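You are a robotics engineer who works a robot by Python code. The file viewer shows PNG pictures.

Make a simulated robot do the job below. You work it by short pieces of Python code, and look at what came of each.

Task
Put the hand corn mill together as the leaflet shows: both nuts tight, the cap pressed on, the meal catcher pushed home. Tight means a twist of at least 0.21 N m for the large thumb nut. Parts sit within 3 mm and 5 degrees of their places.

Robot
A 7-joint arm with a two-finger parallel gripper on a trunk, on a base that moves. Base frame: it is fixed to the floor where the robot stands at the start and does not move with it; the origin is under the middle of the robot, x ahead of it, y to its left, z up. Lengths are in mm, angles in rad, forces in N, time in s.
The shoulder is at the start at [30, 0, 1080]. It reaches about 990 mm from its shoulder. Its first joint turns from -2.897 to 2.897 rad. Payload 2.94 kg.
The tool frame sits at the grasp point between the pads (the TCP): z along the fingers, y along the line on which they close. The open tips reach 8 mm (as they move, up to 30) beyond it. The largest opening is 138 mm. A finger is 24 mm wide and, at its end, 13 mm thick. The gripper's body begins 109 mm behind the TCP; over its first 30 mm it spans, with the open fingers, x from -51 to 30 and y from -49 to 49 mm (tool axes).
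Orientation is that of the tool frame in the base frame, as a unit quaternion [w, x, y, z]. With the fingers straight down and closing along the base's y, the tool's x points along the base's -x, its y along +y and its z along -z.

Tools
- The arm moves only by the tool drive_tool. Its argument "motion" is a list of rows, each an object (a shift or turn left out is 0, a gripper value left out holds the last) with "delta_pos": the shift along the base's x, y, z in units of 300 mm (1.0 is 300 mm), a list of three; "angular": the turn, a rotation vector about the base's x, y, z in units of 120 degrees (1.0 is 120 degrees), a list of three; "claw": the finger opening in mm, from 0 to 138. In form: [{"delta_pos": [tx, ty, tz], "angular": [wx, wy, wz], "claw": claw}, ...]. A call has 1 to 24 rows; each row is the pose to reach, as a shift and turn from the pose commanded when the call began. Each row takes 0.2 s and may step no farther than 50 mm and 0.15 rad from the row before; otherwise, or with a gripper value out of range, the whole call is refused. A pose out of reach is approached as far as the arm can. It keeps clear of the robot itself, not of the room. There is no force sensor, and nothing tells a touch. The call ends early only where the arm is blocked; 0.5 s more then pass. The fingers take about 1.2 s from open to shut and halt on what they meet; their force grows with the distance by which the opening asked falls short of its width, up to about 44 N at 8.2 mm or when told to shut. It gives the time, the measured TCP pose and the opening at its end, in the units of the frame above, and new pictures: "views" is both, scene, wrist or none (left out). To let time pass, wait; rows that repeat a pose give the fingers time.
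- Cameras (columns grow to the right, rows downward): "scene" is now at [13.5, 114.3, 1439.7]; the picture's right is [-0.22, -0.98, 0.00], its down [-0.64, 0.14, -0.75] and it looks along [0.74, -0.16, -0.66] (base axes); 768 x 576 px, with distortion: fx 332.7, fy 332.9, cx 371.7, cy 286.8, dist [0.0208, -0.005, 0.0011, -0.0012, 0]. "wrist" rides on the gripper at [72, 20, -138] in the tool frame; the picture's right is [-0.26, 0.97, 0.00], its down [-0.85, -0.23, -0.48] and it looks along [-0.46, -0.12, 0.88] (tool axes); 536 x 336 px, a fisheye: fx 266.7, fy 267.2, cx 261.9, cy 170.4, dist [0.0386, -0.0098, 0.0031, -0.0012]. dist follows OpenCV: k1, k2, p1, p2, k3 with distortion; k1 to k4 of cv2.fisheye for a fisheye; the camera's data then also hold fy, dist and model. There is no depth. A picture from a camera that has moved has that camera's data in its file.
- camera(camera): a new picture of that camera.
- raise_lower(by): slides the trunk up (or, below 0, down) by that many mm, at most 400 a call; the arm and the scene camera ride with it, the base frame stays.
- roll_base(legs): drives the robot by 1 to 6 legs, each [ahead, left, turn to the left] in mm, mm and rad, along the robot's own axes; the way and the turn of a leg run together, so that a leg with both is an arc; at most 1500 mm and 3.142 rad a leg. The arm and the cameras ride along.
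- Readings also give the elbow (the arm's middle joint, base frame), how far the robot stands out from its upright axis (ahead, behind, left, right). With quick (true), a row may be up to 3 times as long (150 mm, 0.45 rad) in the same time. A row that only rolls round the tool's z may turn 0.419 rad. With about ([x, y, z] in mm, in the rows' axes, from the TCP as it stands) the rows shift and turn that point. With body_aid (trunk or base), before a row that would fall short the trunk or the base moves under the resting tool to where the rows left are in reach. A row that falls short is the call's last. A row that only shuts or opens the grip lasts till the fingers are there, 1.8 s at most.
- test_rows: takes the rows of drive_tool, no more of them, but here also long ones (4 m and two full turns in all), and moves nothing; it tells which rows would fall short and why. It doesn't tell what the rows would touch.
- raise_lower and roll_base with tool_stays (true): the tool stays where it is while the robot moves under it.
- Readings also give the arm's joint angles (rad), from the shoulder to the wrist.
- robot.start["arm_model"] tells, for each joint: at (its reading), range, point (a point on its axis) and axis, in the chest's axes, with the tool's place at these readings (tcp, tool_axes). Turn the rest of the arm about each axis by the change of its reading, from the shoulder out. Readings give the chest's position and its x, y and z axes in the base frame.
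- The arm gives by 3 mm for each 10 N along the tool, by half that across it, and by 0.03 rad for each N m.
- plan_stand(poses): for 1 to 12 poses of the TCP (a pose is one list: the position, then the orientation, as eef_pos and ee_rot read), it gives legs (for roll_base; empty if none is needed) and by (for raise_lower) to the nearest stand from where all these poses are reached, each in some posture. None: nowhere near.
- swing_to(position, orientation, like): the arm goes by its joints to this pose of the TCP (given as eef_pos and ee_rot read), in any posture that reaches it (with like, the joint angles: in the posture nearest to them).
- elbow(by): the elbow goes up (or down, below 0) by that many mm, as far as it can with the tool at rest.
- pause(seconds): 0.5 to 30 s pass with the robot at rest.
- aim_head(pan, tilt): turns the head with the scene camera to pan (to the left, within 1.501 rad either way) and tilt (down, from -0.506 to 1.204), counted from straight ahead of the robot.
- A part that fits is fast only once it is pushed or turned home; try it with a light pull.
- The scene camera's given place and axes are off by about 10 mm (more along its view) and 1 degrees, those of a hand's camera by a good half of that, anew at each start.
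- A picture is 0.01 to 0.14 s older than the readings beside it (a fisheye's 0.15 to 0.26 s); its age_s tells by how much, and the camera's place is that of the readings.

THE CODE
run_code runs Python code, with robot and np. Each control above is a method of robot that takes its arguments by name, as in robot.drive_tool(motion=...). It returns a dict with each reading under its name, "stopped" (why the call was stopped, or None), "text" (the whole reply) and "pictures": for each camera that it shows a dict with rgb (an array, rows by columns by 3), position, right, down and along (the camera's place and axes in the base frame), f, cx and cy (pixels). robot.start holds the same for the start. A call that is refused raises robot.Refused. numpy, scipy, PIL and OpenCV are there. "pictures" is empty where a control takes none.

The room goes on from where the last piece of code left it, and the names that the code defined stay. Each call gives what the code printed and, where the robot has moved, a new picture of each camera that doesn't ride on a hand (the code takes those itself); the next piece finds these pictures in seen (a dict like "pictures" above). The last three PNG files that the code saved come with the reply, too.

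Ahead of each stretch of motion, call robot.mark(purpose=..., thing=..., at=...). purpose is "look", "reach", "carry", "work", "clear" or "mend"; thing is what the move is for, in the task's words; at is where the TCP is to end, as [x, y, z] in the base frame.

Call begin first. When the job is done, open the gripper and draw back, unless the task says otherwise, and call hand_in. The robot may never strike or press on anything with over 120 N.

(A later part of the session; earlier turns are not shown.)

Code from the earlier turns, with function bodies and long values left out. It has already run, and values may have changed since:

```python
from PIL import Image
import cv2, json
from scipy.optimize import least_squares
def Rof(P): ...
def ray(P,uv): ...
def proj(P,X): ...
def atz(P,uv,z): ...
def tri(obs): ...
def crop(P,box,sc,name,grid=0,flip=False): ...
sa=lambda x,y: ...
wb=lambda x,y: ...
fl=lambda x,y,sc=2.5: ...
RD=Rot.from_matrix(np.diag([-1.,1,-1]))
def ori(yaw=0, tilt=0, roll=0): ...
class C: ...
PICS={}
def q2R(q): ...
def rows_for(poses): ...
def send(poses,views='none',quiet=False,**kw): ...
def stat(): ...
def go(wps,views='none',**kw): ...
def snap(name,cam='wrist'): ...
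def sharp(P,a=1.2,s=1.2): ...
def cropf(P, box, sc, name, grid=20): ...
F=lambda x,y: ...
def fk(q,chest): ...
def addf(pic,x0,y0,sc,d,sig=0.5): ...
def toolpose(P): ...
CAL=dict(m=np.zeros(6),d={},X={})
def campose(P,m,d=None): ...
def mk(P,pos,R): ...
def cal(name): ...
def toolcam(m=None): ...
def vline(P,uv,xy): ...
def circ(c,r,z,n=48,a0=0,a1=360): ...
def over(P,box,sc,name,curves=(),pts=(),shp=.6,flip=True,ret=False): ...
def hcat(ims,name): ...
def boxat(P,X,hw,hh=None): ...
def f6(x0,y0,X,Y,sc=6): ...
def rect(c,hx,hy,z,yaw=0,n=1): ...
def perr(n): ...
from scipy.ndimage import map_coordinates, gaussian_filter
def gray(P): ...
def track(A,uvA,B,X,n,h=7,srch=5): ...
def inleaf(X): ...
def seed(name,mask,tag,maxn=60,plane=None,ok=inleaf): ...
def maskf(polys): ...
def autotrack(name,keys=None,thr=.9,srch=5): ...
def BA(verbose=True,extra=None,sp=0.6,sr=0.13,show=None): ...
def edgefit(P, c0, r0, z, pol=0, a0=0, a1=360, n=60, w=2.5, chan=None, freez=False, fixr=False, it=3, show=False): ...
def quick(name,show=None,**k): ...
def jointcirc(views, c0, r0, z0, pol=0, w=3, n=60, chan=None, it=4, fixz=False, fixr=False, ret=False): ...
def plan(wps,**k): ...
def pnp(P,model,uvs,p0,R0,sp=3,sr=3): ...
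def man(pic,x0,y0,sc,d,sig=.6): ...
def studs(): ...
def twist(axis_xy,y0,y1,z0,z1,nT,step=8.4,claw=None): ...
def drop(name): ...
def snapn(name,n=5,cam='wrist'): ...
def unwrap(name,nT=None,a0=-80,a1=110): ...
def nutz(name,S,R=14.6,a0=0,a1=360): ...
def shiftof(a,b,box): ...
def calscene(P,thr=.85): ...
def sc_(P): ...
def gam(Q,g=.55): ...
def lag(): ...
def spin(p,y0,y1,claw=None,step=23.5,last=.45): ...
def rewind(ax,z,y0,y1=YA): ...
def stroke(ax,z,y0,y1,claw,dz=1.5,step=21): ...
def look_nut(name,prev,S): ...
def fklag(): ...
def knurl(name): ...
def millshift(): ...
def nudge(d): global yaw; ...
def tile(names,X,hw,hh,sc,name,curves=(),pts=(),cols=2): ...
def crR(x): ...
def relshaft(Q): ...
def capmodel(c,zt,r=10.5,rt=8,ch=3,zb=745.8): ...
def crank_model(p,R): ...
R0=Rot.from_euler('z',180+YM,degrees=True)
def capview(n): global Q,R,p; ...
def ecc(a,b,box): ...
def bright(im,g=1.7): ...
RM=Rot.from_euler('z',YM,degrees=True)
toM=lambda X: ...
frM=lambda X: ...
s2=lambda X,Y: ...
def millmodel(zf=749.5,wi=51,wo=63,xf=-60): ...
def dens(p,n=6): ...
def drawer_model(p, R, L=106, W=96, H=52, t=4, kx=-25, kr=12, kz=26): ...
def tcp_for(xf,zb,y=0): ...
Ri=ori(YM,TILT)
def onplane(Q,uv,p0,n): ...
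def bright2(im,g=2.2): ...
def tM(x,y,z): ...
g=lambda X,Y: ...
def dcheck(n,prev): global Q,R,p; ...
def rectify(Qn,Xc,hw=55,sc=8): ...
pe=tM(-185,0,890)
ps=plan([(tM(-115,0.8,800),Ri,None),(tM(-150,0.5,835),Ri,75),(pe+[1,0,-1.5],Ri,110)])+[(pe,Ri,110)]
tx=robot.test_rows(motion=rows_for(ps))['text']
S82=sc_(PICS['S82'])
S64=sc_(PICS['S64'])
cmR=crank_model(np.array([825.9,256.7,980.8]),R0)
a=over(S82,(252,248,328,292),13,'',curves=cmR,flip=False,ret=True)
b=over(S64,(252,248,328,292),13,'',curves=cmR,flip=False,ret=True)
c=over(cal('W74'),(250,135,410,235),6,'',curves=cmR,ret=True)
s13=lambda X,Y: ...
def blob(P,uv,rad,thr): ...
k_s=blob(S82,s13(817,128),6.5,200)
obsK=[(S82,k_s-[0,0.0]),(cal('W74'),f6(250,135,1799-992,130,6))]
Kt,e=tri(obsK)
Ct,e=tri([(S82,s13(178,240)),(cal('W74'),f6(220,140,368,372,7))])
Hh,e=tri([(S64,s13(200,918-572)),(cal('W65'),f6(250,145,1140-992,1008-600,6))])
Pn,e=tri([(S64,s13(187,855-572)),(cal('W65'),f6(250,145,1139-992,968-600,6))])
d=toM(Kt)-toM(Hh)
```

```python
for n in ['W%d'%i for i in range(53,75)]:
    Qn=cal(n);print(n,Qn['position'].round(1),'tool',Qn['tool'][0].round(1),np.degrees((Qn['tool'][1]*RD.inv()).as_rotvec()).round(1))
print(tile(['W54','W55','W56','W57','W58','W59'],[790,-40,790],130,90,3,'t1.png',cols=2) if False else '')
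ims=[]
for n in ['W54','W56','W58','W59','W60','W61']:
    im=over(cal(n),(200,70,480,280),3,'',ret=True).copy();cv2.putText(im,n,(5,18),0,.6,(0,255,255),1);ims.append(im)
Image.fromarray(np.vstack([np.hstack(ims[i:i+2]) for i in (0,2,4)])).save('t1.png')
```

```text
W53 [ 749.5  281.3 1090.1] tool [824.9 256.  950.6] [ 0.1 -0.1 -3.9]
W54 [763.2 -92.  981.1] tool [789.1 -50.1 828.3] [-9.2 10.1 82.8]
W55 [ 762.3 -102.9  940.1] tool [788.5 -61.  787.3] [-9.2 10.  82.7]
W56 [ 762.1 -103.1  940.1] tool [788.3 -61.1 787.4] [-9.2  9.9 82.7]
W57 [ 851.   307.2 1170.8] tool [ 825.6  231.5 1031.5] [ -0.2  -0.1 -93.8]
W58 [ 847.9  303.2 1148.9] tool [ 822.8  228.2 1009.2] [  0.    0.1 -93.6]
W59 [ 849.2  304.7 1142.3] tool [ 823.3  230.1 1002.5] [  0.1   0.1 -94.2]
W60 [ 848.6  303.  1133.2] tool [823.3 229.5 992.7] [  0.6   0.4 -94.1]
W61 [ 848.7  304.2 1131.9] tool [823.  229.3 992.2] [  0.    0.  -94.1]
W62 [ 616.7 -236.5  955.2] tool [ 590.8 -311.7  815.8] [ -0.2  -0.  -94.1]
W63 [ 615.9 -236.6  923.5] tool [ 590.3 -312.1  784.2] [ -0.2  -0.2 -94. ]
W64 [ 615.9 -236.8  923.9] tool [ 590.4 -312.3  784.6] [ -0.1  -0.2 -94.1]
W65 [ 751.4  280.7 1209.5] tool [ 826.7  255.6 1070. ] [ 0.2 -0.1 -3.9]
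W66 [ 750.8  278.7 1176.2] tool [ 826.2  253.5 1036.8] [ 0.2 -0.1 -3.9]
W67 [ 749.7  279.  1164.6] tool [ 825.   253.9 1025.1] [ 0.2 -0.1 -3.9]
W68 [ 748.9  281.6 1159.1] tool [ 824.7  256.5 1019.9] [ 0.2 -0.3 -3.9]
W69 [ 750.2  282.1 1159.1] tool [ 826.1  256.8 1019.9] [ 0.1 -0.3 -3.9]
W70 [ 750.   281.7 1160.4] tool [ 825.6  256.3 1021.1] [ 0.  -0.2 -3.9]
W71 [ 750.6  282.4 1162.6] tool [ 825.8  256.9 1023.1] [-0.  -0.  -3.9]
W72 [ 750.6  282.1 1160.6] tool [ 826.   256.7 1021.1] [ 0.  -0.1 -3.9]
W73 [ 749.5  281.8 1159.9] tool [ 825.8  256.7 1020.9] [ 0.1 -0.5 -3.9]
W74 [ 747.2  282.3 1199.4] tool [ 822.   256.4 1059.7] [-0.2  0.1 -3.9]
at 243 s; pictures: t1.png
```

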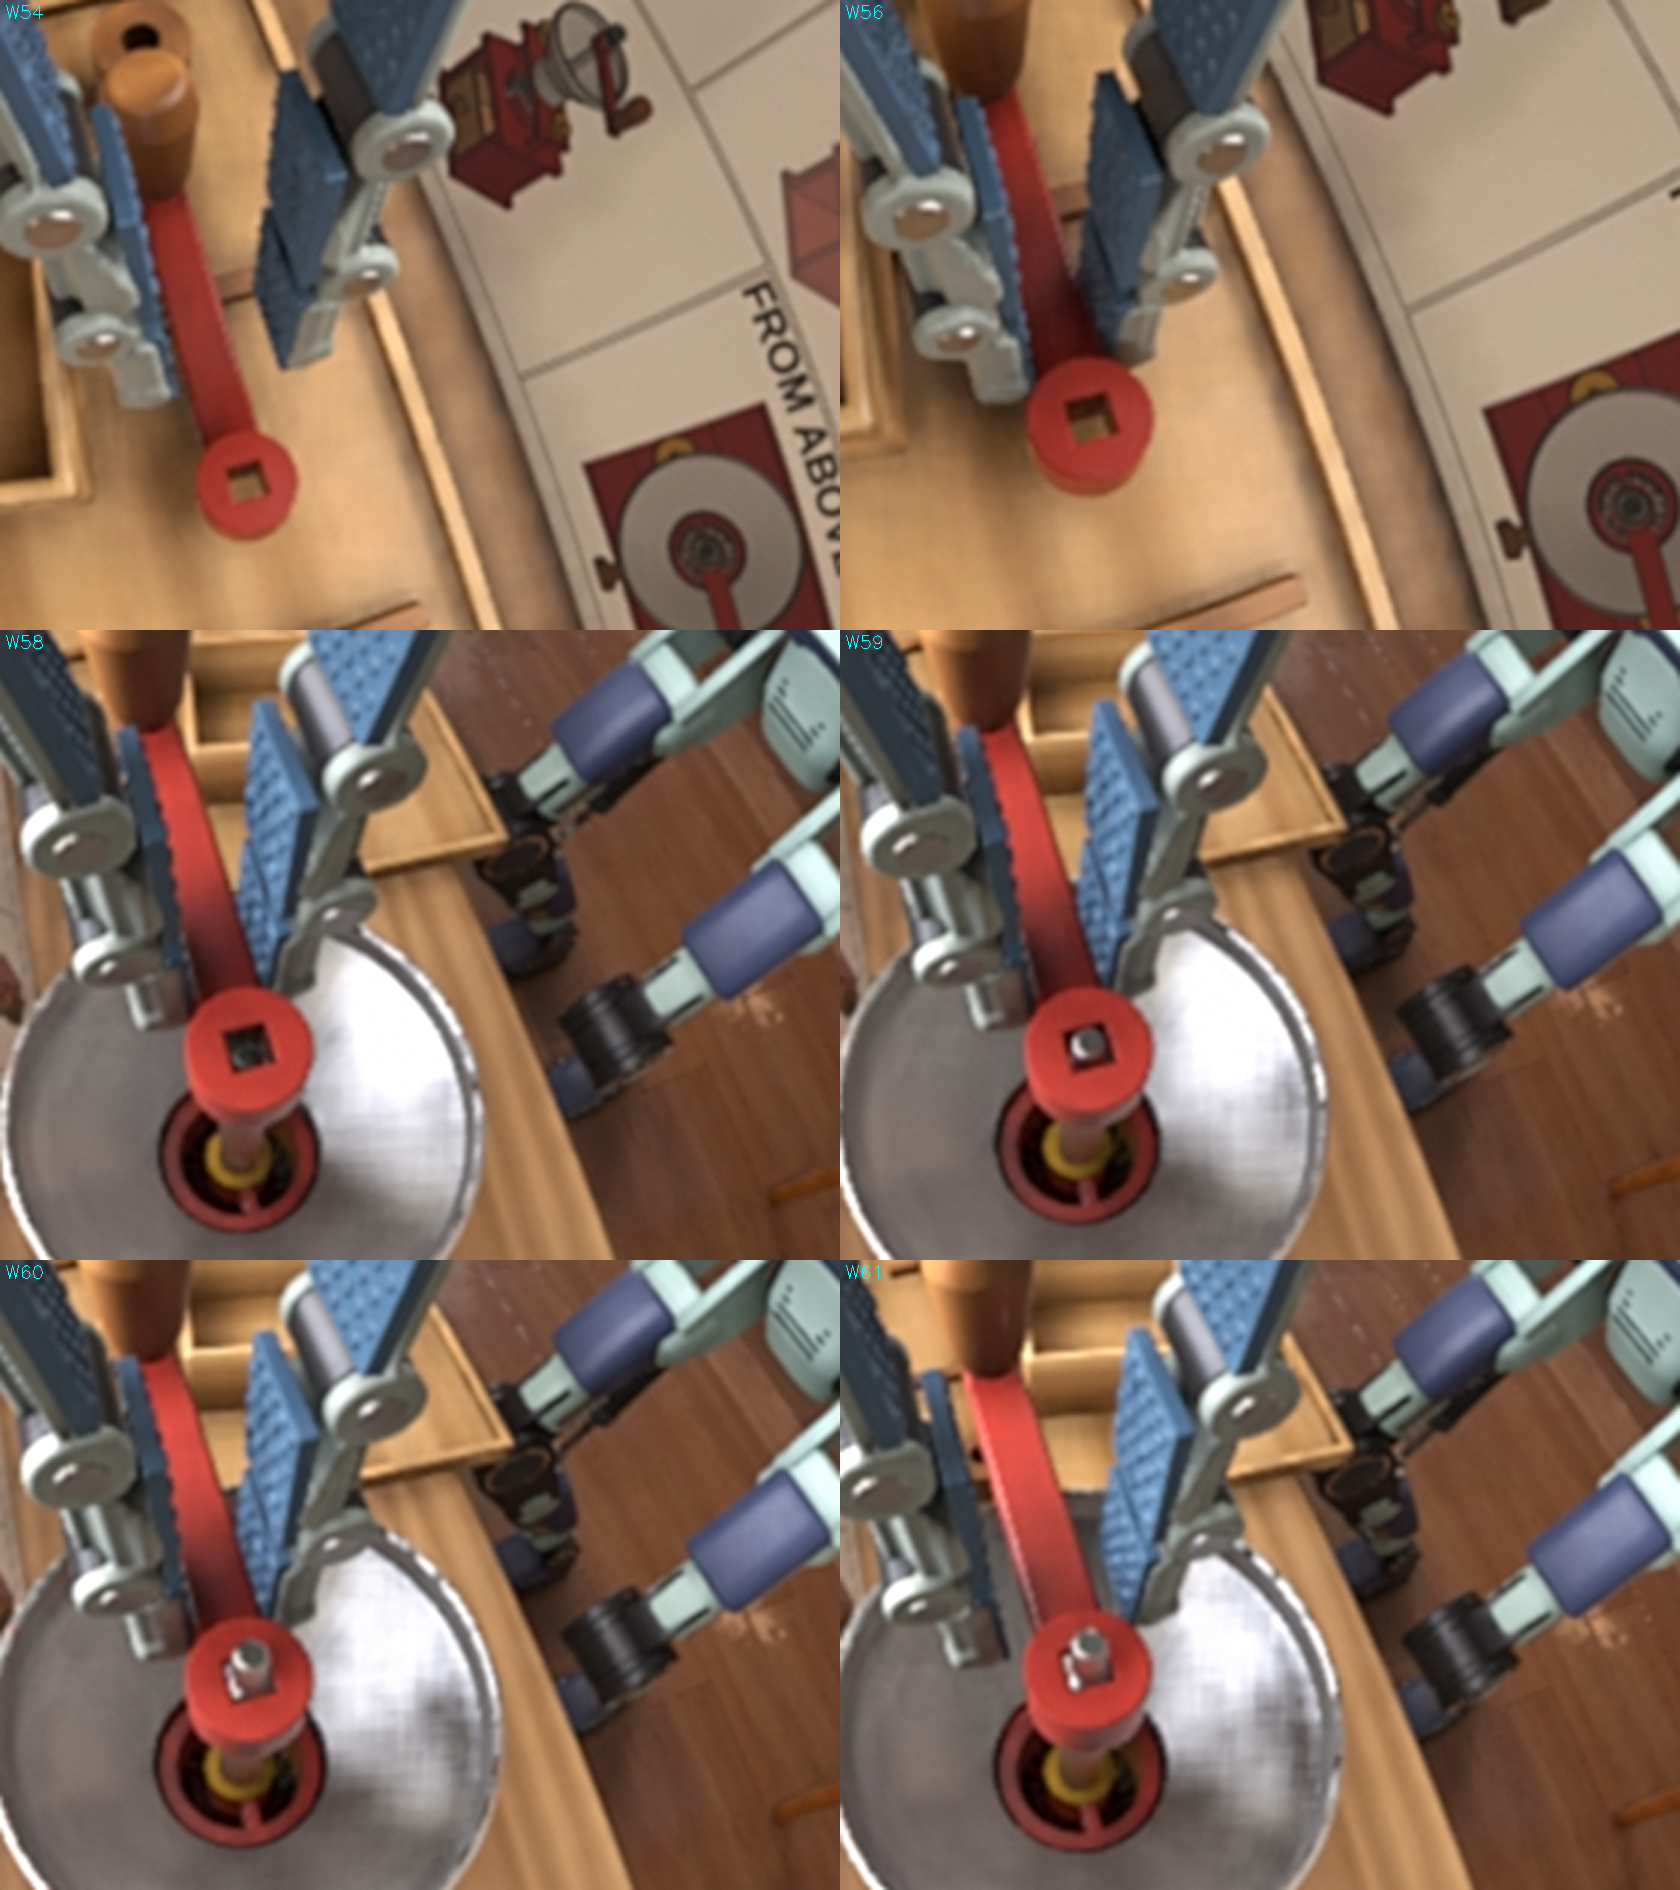

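```python
from scipy.ndimage import map_coordinates
def edgeline(P,a,b,w=1.8,n=40,chan=(1,-.5,-.5),pol=0,flip=True):
    a=np.array(a,float);b=np.array(b,float)
    im=P['rgb'].astype(np.float32)@np.array(chan,np.float32);t=(b-a)/np.linalg.norm(b-a);nn=np.array([-t[1],t[0]]);ds=np.arange(-w,w+.01,.05);out=[]
    for s in np.linspace(0,1,n):
        c=a+s*(b-a);v=0
        for k in (-.6,0,.6):
            q=c+k*t+ds[:,None]*nn;v=v+map_coordinates(im,[q[:,1],q[:,0]],order=3)
        g_=np.abs(np.gradient(gaussian_filter(v,6,mode='nearest')));j=g_.argmax()
        if 5<j<len(ds)-6: out.append(c+ds[j]*nn)
    out=np.array(out);d=ray(P,out);wt=np.ones(len(d))
    for _ in range(6):
        nrm=np.linalg.svd(d*wt[:,None])[2][2];e=d@nrm*300;wt=1/np.sqrt(1+(e/.2)**2)
    return nrm,np.median(np.abs(e)),len(d),out
lum=(.33,.33,.33);red=(1,-.5,-.5)
E={}
E['S82 near']=edgeline(S82,s13(310,409),s13(770,392),chan=lum,w=1.2)
E['S82 far']=edgeline(S82,s13(310,353),s13(740,340),chan=lum,w=1.2)
E['S64 near']=edgeline(S64,s13(310,409),s13(770,392),chan=lum,w=1.2)
E['S64 far']=edgeline(S64,s13(310,353),s13(740,340),chan=lum,w=1.2)
W74=cal('W74');W65=cal('W65');W61=cal('W61');W60=cal('W60')
E['W74 far']=edgeline(W74,f6(250,135,1230-992,360,6),f6(250,135,1600-992,280,6),chan=(1,0,0))
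E['W74 near']=edgeline(W74,f6(250,135,1240-992,448,6),f6(250,135,1620-992,352,6),chan=(1,0,0))
E['W65 far']=edgeline(W65,f6(250,145,1235-992,953-600,6),f6(250,145,1590-992,868-600,6),chan=(1,0,0))
E['W65 near']=edgeline(W65,f6(250,145,1245-992,1040-600,6),f6(250,145,1610-992,940-600,6),chan=(1,0,0))
E['W61 R']=edgeline(W61,f6(200,70,1028-840,1390-1260,3),f6(200,70,1092-840,1595-1260,3),chan=red,w=2.5)
E['W61 L']=edgeline(W61,f6(200,70,972-840,1400-1260,3),f6(200,70,1030-840,1600-1260,3),chan=red,w=2.5)
E['W60 R']=edgeline(W60,f6(200,70,178,1378-1260,3),f6(200,70,232,1530-1260,3),chan=red,w=2.5)
def dirv(th,ps): return RM.apply([np.sin(np.radians(ps))*np.cos(np.radians(th)),-np.cos(np.radians(ps))*np.cos(np.radians(th)),-np.sin(np.radians(th))])
for k,(nrm,e,n,_) in E.items():
    m_=RM.inv().apply(nrm);m_=m_*np.sign(m_[0])
    print(k,'res %.2f'%e,n,' %.2f*yaw + %.2f*sag = %.2f'%(m_[0],-m_[2],np.degrees(m_[1])))
for keys in (['S64 near','S64 far','W61 R','W61 L'],['S64 near','S64 far','W65 near','W65 far'],['S82 near','S82 far','W74 near','W74 far'],['S82 near','S82 far','W74 near','W74 far','W61 R','W61 L']):
    s=least_squares(lambda x:[np.degrees(E[k][0]@dirv(*x)) for k in keys],[4,0]);print(keys,'sag,yaw',s.x.round(2),s.fun.round(2))
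```

```text
S82 near res 0.06 40  0.64*yaw + -0.76*sag = -3.56
S82 far res 0.05 40  0.63*yaw + -0.77*sag = -4.01
S64 near res 0.07 40  0.64*yaw + -0.77*sag = -3.02
S64 far res 0.06 40  0.63*yaw + -0.77*sag = -3.29
W74 far res 0.10 40  0.93*yaw + -0.36*sag = -2.11
W74 near res 0.08 40  0.95*yaw + -0.31*sag = -1.85
W65 far res 0.09 40  0.94*yaw + -0.33*sag = -1.33
W65 near res 0.09 40  0.96*yaw + -0.28*sag = -1.15
W61 R res 0.30 40  0.98*yaw + 0.18*sag = 0.80
W61 L res 0.08 40  1.00*yaw + 0.08*sag = 0.36
W60 R res 0.30 40  0.98*yaw + 0.18*sag = 0.82
['S64 near', 'S64 far', 'W61 R', 'W61 L'] sag,yaw [4.13 0.05] [-0.12 -0.12 -0.02  0.02]
['S64 near', 'S64 far', 'W65 near', 'W65 far'] sag,yaw [4.1  0.01] [-0.12 -0.12 -0.03  0.02]
['S82 near', 'S82 far', 'W74 near', 'W74 far'] sag,yaw [ 4.51 -0.49] [-0.21  0.21  0.01  0.01]
['S82 near', 'S82 far', 'W74 near', 'W74 far', 'W61 R', 'W61 L'] sag,yaw [ 4.91 -0.16] [-0.3   0.11 -0.18  0.18 -0.09 -0.13]
at 243 s; pictures: none, as the robot has not moved
```

Request:
hand_in()

```text
Handed in.
```

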